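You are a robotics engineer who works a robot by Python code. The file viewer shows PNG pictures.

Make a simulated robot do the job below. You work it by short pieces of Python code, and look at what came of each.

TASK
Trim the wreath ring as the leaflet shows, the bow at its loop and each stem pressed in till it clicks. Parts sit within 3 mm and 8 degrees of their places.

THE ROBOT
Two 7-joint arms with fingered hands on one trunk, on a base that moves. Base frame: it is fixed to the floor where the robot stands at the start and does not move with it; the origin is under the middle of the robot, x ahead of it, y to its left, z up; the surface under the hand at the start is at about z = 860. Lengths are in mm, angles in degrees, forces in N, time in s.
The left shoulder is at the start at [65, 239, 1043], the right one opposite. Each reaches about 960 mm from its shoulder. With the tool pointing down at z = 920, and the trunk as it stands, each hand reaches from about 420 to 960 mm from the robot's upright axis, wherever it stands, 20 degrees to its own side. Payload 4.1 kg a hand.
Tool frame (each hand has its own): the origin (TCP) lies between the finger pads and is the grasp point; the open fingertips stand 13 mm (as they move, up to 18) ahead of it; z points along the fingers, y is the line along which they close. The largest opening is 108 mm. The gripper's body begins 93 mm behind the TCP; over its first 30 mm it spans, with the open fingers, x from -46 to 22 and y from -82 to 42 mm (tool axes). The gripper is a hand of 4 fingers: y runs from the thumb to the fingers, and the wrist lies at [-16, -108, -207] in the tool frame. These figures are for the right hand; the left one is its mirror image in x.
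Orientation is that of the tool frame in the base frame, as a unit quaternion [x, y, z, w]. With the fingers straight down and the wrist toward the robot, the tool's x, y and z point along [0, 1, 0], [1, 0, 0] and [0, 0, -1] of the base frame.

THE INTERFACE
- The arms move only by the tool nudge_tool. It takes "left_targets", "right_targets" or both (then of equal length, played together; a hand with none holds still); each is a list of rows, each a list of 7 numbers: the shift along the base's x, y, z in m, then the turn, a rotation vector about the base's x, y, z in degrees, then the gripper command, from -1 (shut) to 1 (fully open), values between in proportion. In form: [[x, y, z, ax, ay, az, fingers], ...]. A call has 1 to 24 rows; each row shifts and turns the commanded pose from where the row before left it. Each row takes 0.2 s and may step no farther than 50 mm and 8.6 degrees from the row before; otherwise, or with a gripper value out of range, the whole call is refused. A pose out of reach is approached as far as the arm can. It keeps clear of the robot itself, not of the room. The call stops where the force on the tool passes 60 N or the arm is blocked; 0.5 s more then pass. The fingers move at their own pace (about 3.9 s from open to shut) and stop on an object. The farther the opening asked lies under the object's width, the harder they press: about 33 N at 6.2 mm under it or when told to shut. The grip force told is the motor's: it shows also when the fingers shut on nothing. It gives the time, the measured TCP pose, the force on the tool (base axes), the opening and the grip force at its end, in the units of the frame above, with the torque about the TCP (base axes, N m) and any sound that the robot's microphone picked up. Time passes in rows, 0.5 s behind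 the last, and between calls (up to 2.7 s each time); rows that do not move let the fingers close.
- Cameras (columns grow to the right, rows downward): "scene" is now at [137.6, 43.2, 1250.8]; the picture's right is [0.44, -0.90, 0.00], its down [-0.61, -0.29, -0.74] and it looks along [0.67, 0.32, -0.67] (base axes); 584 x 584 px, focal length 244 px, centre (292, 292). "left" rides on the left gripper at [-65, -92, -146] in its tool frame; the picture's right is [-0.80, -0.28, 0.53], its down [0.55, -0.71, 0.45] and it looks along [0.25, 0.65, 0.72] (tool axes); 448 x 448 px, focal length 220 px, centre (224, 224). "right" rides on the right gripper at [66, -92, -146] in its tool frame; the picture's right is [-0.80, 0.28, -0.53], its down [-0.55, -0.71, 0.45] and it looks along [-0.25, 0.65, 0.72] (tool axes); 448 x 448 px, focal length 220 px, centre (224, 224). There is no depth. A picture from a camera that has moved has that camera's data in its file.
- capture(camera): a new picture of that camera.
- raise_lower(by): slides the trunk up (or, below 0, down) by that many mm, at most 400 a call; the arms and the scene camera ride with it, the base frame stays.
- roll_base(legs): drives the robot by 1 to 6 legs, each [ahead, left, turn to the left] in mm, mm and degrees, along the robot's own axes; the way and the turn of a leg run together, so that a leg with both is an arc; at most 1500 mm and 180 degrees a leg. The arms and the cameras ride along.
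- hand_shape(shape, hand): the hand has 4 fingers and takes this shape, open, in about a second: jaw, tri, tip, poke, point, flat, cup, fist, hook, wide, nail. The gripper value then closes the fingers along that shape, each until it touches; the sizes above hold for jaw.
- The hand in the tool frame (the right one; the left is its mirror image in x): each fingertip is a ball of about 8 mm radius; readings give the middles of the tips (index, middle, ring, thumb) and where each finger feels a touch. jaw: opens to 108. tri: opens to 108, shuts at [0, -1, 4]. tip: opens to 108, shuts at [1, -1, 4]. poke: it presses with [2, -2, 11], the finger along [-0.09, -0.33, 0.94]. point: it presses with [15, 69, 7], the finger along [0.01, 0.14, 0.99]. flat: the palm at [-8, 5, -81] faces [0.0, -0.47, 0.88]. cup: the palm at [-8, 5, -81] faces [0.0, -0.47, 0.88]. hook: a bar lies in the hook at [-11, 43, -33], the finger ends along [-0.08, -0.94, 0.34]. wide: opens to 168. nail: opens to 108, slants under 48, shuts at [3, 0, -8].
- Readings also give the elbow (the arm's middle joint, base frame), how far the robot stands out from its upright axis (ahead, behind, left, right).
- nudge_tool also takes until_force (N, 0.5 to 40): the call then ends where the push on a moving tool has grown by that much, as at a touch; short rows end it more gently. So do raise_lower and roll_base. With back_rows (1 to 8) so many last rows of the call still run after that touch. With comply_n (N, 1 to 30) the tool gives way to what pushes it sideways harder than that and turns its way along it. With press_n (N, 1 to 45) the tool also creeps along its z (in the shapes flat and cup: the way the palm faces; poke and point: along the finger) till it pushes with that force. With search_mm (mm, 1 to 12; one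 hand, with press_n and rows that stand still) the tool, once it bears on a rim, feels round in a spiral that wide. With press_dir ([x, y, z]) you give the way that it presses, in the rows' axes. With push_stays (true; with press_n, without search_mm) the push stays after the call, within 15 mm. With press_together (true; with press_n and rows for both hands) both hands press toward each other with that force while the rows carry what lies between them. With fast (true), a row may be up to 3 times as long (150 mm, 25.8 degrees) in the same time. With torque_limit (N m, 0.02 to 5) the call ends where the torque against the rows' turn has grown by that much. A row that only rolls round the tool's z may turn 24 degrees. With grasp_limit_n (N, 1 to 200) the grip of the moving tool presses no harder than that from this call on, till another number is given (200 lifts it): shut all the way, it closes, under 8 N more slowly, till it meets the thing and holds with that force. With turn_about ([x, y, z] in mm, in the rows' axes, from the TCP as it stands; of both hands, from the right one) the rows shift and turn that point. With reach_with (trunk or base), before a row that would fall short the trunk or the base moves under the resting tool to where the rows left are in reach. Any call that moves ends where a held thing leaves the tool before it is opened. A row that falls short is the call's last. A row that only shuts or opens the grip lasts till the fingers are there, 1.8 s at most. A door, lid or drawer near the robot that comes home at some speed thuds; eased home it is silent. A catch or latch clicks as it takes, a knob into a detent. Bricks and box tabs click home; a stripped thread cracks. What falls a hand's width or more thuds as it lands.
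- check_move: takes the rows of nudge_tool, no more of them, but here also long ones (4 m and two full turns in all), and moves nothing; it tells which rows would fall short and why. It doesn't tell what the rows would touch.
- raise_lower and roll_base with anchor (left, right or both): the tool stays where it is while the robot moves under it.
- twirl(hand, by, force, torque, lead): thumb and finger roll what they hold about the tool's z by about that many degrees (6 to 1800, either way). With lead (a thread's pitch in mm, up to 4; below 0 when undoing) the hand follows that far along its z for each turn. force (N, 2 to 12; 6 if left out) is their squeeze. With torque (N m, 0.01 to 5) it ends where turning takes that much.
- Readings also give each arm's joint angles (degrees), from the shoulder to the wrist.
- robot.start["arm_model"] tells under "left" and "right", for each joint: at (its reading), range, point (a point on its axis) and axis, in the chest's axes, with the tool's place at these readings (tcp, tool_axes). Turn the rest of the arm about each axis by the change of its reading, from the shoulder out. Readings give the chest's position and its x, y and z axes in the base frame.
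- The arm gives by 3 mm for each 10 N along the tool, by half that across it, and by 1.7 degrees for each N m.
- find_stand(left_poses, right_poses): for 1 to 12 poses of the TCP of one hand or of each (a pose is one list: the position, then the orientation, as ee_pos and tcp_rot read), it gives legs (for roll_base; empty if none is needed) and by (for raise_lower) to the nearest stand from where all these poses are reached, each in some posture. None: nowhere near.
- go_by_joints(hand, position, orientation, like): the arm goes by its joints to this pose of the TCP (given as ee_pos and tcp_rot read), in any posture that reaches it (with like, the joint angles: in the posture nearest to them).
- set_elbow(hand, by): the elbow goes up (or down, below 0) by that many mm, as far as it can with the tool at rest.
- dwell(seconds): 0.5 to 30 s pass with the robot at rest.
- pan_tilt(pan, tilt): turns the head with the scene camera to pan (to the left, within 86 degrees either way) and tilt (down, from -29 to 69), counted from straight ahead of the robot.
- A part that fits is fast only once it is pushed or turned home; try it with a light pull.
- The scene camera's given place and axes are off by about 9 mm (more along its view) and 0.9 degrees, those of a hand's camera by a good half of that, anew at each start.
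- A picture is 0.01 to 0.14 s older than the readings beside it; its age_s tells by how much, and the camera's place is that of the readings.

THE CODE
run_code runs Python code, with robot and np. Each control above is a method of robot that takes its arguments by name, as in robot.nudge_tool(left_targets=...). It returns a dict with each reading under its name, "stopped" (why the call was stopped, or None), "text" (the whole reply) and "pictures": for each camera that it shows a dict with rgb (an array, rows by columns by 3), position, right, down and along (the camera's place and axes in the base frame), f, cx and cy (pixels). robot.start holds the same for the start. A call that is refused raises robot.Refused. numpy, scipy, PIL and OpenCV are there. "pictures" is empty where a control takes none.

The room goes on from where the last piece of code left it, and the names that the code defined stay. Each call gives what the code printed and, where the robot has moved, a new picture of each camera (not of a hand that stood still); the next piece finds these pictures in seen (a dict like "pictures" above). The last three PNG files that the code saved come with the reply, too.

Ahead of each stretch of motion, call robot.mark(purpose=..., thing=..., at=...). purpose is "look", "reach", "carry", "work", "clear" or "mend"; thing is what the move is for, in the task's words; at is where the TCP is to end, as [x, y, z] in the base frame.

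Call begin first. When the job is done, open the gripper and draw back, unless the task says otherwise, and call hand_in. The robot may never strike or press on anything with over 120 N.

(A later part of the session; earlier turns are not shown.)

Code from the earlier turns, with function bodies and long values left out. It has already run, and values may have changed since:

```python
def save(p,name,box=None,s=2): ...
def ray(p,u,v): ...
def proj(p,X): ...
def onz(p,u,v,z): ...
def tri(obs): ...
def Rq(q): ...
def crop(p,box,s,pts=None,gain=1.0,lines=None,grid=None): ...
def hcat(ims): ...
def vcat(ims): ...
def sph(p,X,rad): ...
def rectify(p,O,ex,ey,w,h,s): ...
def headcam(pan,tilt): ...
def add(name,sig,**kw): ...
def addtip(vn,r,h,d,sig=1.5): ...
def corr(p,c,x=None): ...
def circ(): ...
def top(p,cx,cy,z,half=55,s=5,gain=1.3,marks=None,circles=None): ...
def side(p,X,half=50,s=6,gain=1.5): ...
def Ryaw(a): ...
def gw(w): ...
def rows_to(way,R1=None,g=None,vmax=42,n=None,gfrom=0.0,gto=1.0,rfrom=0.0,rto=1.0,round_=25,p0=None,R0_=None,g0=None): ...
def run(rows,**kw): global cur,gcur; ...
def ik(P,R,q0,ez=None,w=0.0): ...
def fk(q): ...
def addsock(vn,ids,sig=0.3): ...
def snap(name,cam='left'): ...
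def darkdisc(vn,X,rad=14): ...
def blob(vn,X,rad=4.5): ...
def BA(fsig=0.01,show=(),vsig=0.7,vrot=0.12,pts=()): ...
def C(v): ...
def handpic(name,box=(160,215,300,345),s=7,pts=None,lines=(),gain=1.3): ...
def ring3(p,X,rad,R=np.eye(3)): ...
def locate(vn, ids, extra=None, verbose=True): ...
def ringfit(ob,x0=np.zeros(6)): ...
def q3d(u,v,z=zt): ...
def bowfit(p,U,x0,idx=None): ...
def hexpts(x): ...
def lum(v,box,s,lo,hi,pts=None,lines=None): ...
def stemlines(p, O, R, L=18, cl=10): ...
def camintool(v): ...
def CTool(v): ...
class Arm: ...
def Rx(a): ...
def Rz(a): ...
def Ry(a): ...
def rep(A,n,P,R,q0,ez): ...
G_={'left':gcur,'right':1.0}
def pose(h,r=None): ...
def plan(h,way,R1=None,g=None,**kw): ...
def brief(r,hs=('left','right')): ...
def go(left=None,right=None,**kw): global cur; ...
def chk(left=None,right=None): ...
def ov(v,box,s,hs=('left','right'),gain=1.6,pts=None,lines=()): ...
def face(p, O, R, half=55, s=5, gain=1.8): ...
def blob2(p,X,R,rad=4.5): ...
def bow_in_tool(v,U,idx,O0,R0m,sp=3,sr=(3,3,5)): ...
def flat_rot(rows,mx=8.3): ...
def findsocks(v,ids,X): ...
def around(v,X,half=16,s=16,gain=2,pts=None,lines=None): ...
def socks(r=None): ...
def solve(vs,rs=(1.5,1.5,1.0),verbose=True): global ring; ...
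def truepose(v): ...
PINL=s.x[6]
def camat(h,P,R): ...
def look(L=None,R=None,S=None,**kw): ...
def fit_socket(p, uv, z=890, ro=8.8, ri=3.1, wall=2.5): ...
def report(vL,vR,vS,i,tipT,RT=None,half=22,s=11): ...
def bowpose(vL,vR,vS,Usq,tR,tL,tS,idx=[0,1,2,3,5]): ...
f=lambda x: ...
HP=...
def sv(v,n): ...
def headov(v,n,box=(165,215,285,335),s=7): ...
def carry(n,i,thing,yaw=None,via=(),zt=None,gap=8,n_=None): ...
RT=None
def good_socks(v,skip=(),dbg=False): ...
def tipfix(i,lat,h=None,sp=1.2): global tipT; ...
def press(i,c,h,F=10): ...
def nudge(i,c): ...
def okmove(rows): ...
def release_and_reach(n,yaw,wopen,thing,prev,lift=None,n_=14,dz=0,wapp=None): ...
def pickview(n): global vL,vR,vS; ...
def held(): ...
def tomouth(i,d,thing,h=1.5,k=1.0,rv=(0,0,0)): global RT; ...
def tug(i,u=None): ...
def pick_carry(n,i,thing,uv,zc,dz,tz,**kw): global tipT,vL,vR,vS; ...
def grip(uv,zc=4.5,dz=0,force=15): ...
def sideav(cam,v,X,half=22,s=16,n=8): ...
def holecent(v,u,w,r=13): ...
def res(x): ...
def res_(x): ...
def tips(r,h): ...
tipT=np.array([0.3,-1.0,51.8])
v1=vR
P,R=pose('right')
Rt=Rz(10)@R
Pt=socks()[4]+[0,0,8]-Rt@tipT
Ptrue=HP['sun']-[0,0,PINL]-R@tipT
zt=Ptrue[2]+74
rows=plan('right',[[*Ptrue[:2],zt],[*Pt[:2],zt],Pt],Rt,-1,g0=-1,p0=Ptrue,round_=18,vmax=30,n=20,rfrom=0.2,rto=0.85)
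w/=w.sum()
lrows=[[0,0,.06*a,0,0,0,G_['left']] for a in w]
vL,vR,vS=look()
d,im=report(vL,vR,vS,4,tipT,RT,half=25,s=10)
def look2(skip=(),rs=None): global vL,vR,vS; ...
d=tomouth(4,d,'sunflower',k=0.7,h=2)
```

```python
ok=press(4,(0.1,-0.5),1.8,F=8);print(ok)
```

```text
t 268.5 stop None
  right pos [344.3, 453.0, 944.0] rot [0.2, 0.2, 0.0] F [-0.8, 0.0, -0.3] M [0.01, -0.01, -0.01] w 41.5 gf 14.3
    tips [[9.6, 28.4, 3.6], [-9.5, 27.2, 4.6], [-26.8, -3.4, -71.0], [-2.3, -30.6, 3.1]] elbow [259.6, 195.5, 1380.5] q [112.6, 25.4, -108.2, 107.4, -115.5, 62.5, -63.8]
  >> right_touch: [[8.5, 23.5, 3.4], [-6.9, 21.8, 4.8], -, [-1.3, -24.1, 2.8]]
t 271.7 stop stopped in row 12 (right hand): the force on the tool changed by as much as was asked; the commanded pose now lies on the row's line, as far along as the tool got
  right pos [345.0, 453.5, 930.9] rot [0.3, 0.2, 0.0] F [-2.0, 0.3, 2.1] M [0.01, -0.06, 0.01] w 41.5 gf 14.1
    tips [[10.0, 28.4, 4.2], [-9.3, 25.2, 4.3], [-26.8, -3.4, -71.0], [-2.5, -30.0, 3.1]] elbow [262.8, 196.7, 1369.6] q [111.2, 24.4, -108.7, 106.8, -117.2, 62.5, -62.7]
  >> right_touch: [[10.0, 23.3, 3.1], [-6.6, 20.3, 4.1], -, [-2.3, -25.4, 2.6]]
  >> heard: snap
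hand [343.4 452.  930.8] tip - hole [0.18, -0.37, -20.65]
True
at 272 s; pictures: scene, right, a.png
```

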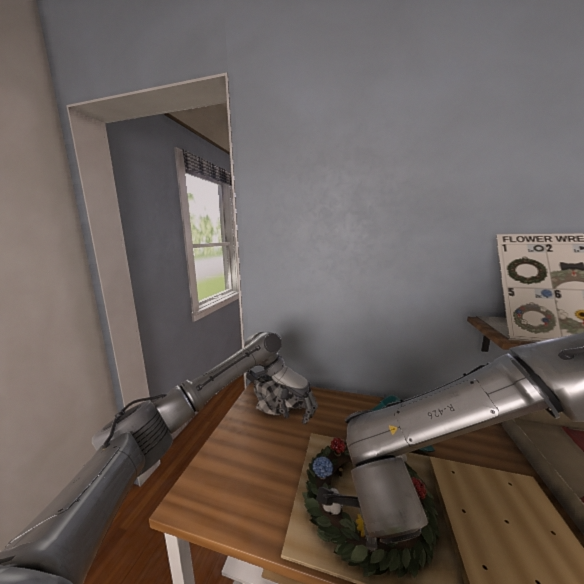

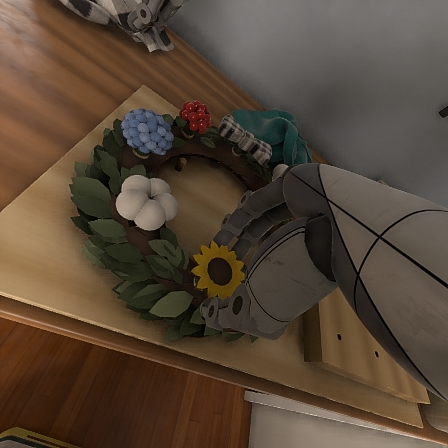

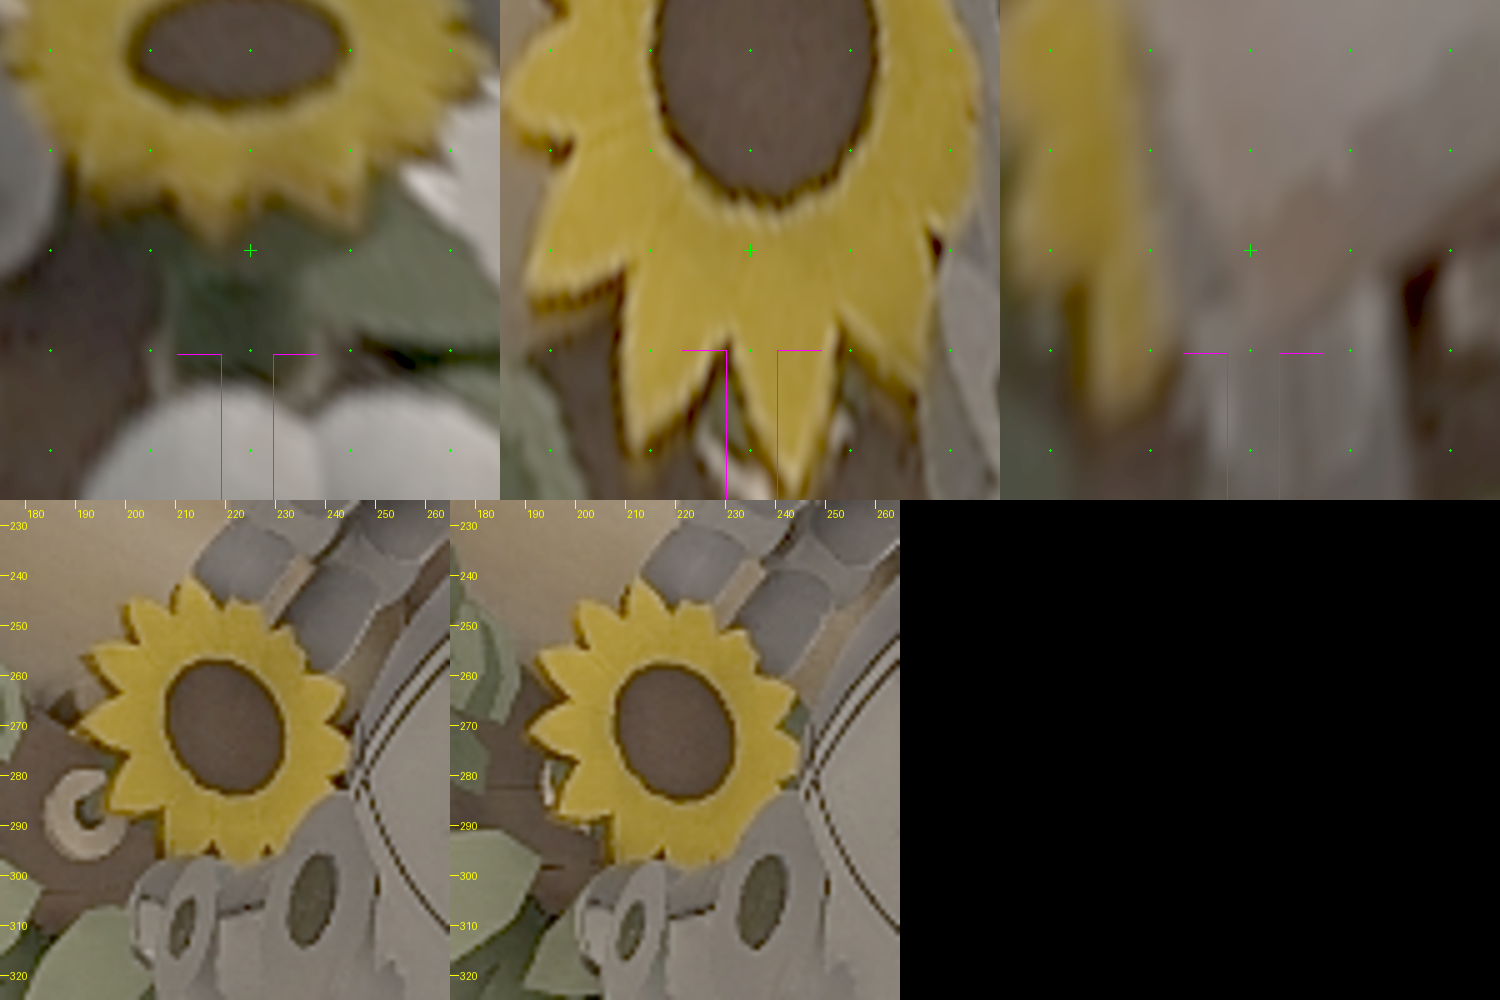

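```python
if tug(4):
    P,R=pose('right');Pe=np.array([345,270,1060.])
    robot.mark(purpose="clear",thing='sunflower',at=Pe.tolist())
    go(right=[[0,0,-.001,0,0,0,-1],[0,0,0,0,0,0,gw(66)]])
    P,R=pose('right');PL,RL=pose('left')
    rows=plan('right',[[*P[:2],1010],Pe],R,gw(80),round_=30,n=12)
    lrows=plan('left',[PL+[-30,50,90]],RL,gw(80),n=12)
    t=robot.check_move(left_targets=lrows,right_targets=rows)['text'].split('\n')[0];print(len(rows),len(lrows),t)
    if t.startswith('every row'): go(left=lrows,right=rows)
    vL,vR,vS=look()
    hcat([top(C(vS),446,468,925,150,3),top(C(vR),446,468,925,150,3)]).save('a.png')
    crop(C(vS),(490,225,584,350),8,gain=1.3).save('b.png')
```

```text
t 273.2 stop None
  right pos [344.1, 452.7, 932.1] rot [0.2, 0.1, 0.1] F [1.4, 0.2, -1.5] M [-0.01, -0.05, 0.06] w 41.4 gf 13.7
    tips [[9.0, 29.2, 3.7], [-8.6, 26.4, 3.5], [-26.8, -3.4, -71.0], [-3.0, -30.0, 2.6]] elbow [263.6, 190.1, 1370.6] q [111.4, 24.6, -108.6, 107.1, -117.1, 62.6, -62.7]
  >> left_mean force: [0.16, 0.07, 0.17]
  >> right_mean force: [-0.13, -0.13, -1.52]
  >> right_touch: [[9.2, 23.2, 3.4], [-7.3, 22.2, 3.8], -, [-1.8, -23.8, 2.9]]
pull -1.52
t 274.9 stop None
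  right pos [345.4, 452.9, 932.1] rot [0.2, 0.2, 0.0] F [-0.6, 0.0, 0.3] M [0.03, -0.01, 0.0] w 66.3 gf 0.2
    tips [[8.5, 40.0, 3.7], [-8.6, 41.5, 3.9], [-27.2, -7.0, -61.2], [-4.2, -41.1, 3.0]] elbow [263.5, 194.6, 1373.3] q [111.3, 24.6, -108.7, 106.9, -117.0, 62.5, -62.9]
12 12 every row is in reach
t 277.8 stop None
  left pos [503.4, 731.2, 1051.2] rot [0.1, -0.1, -80.0] F [-0.3, -0.1, -0.4] M [-0.01, 0.0, -0.01] w 80.9 gf 0.1
    tips [[-10.2, 46.6, 4.0], [8.8, 47.4, 3.8], [27.7, -9.1, -59.8], [4.5, -47.9, 3.2]] elbow [170.3, 907.6, 1157.6] q [57.3, 57.5, -28.2, 82.9, 101.9, -89.6, -46.2]
  right pos [343.2, 269.9, 1061.1] rot [0.2, 0.2, 0.0] F [-0.2, 0.3, -0.9] M [-0.01, 0.03, 0.01] w 79.5 gf 0.1
    tips [[10.2, 47.6, 3.4], [-9.0, 47.2, 3.8], [-27.3, -7.2, -60.5], [-6.0, -46.6, 4.1]] elbow [159.7, -15.6, 1456.5] q [121.7, 61.1, -113.3, 123.7, -108.9, 56.0, -85.8]
at 278 s; pictures: scene, right, left, a.png, b.png
```

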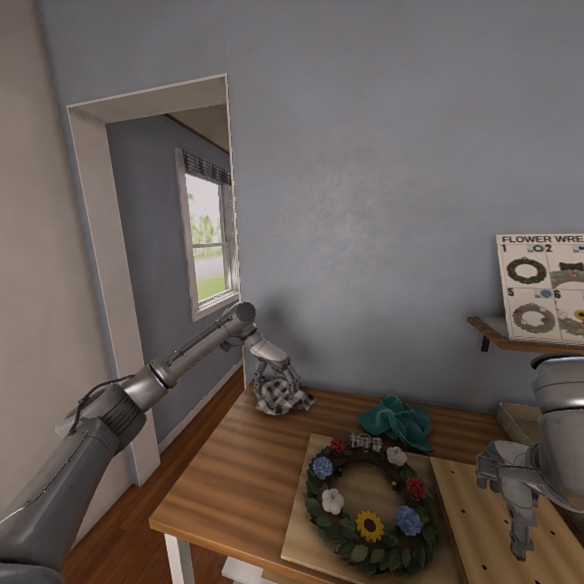

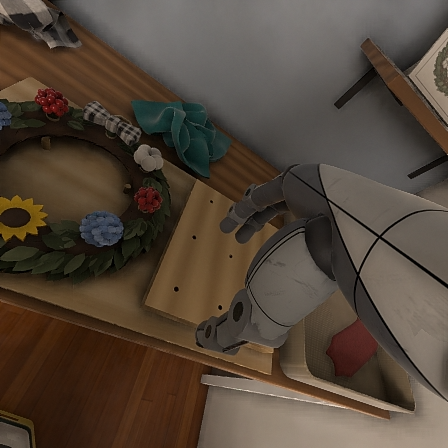

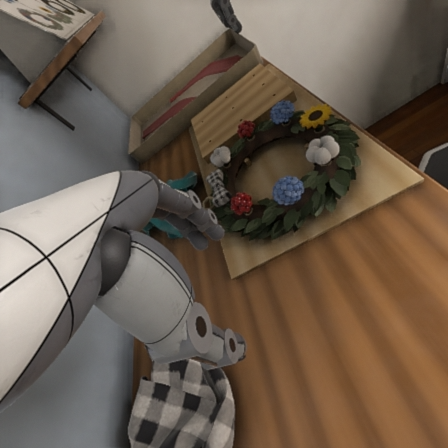

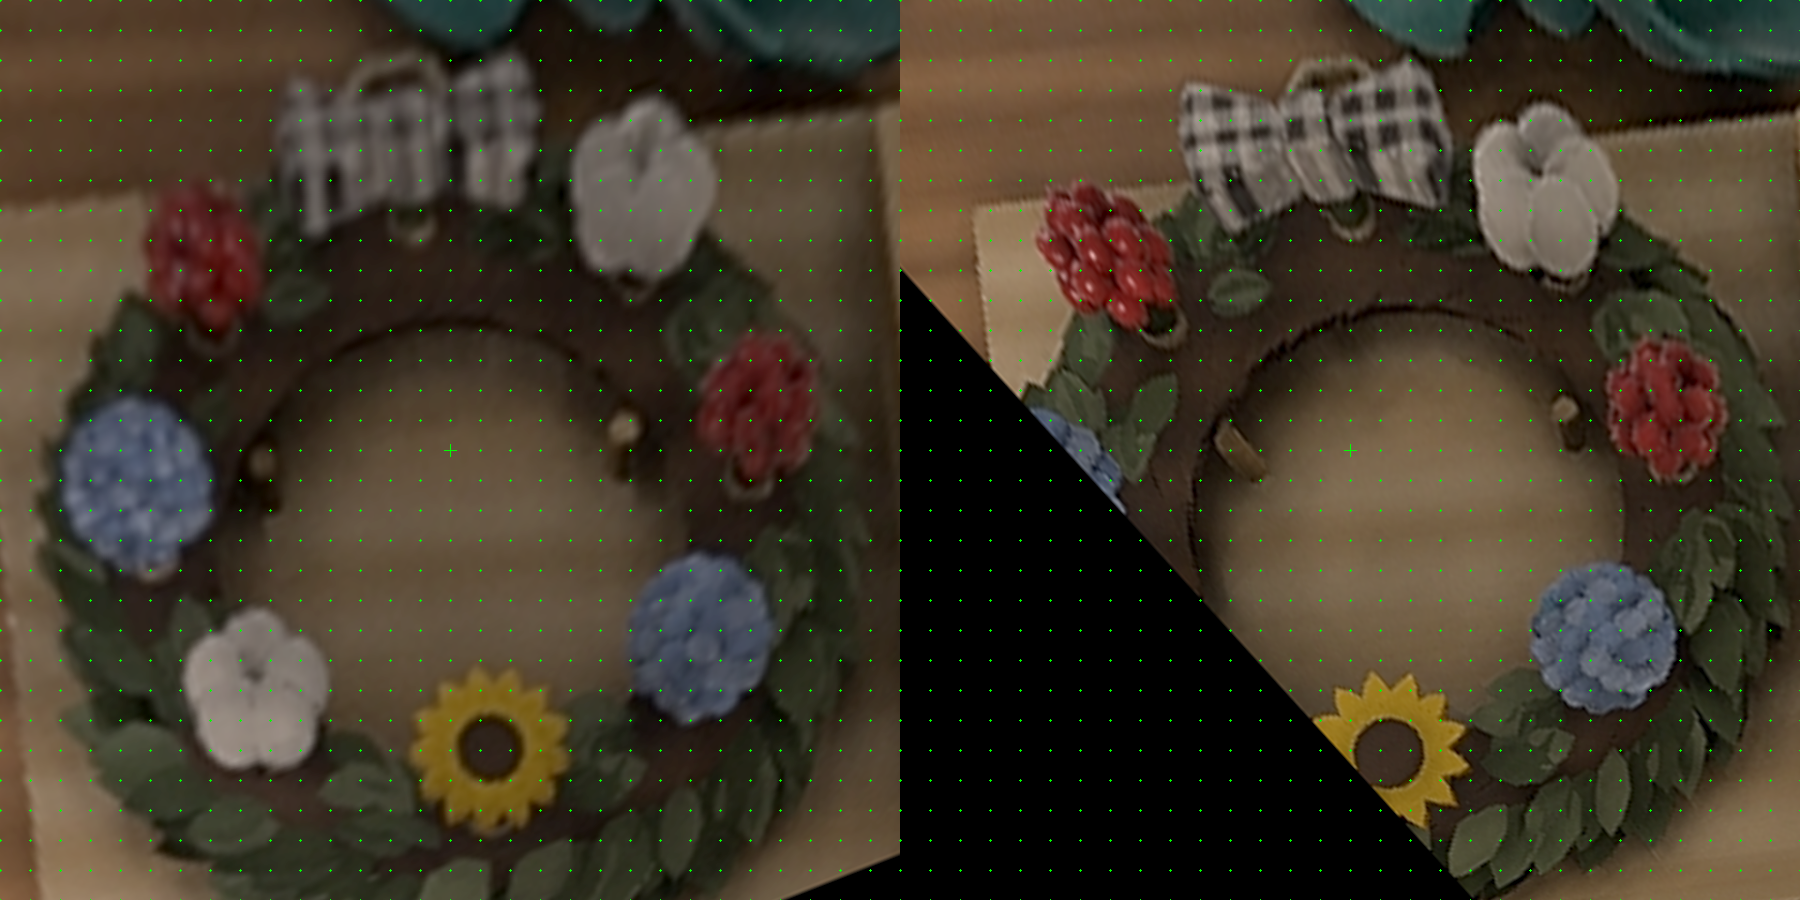

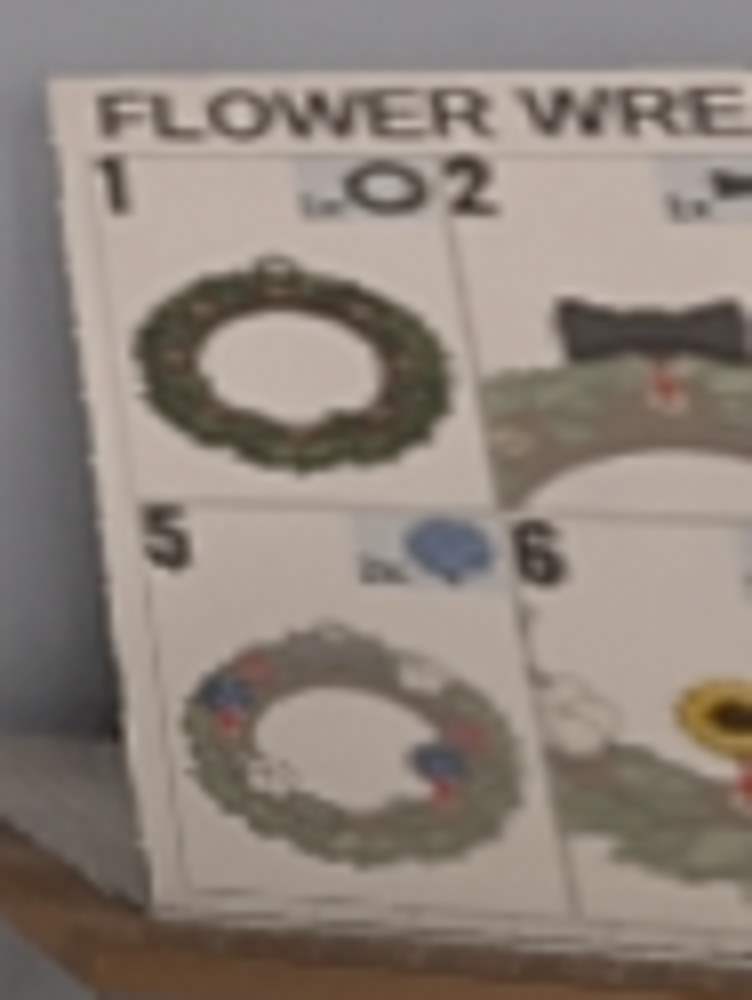

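Request:
hand_in()

```text
Handed in.
```

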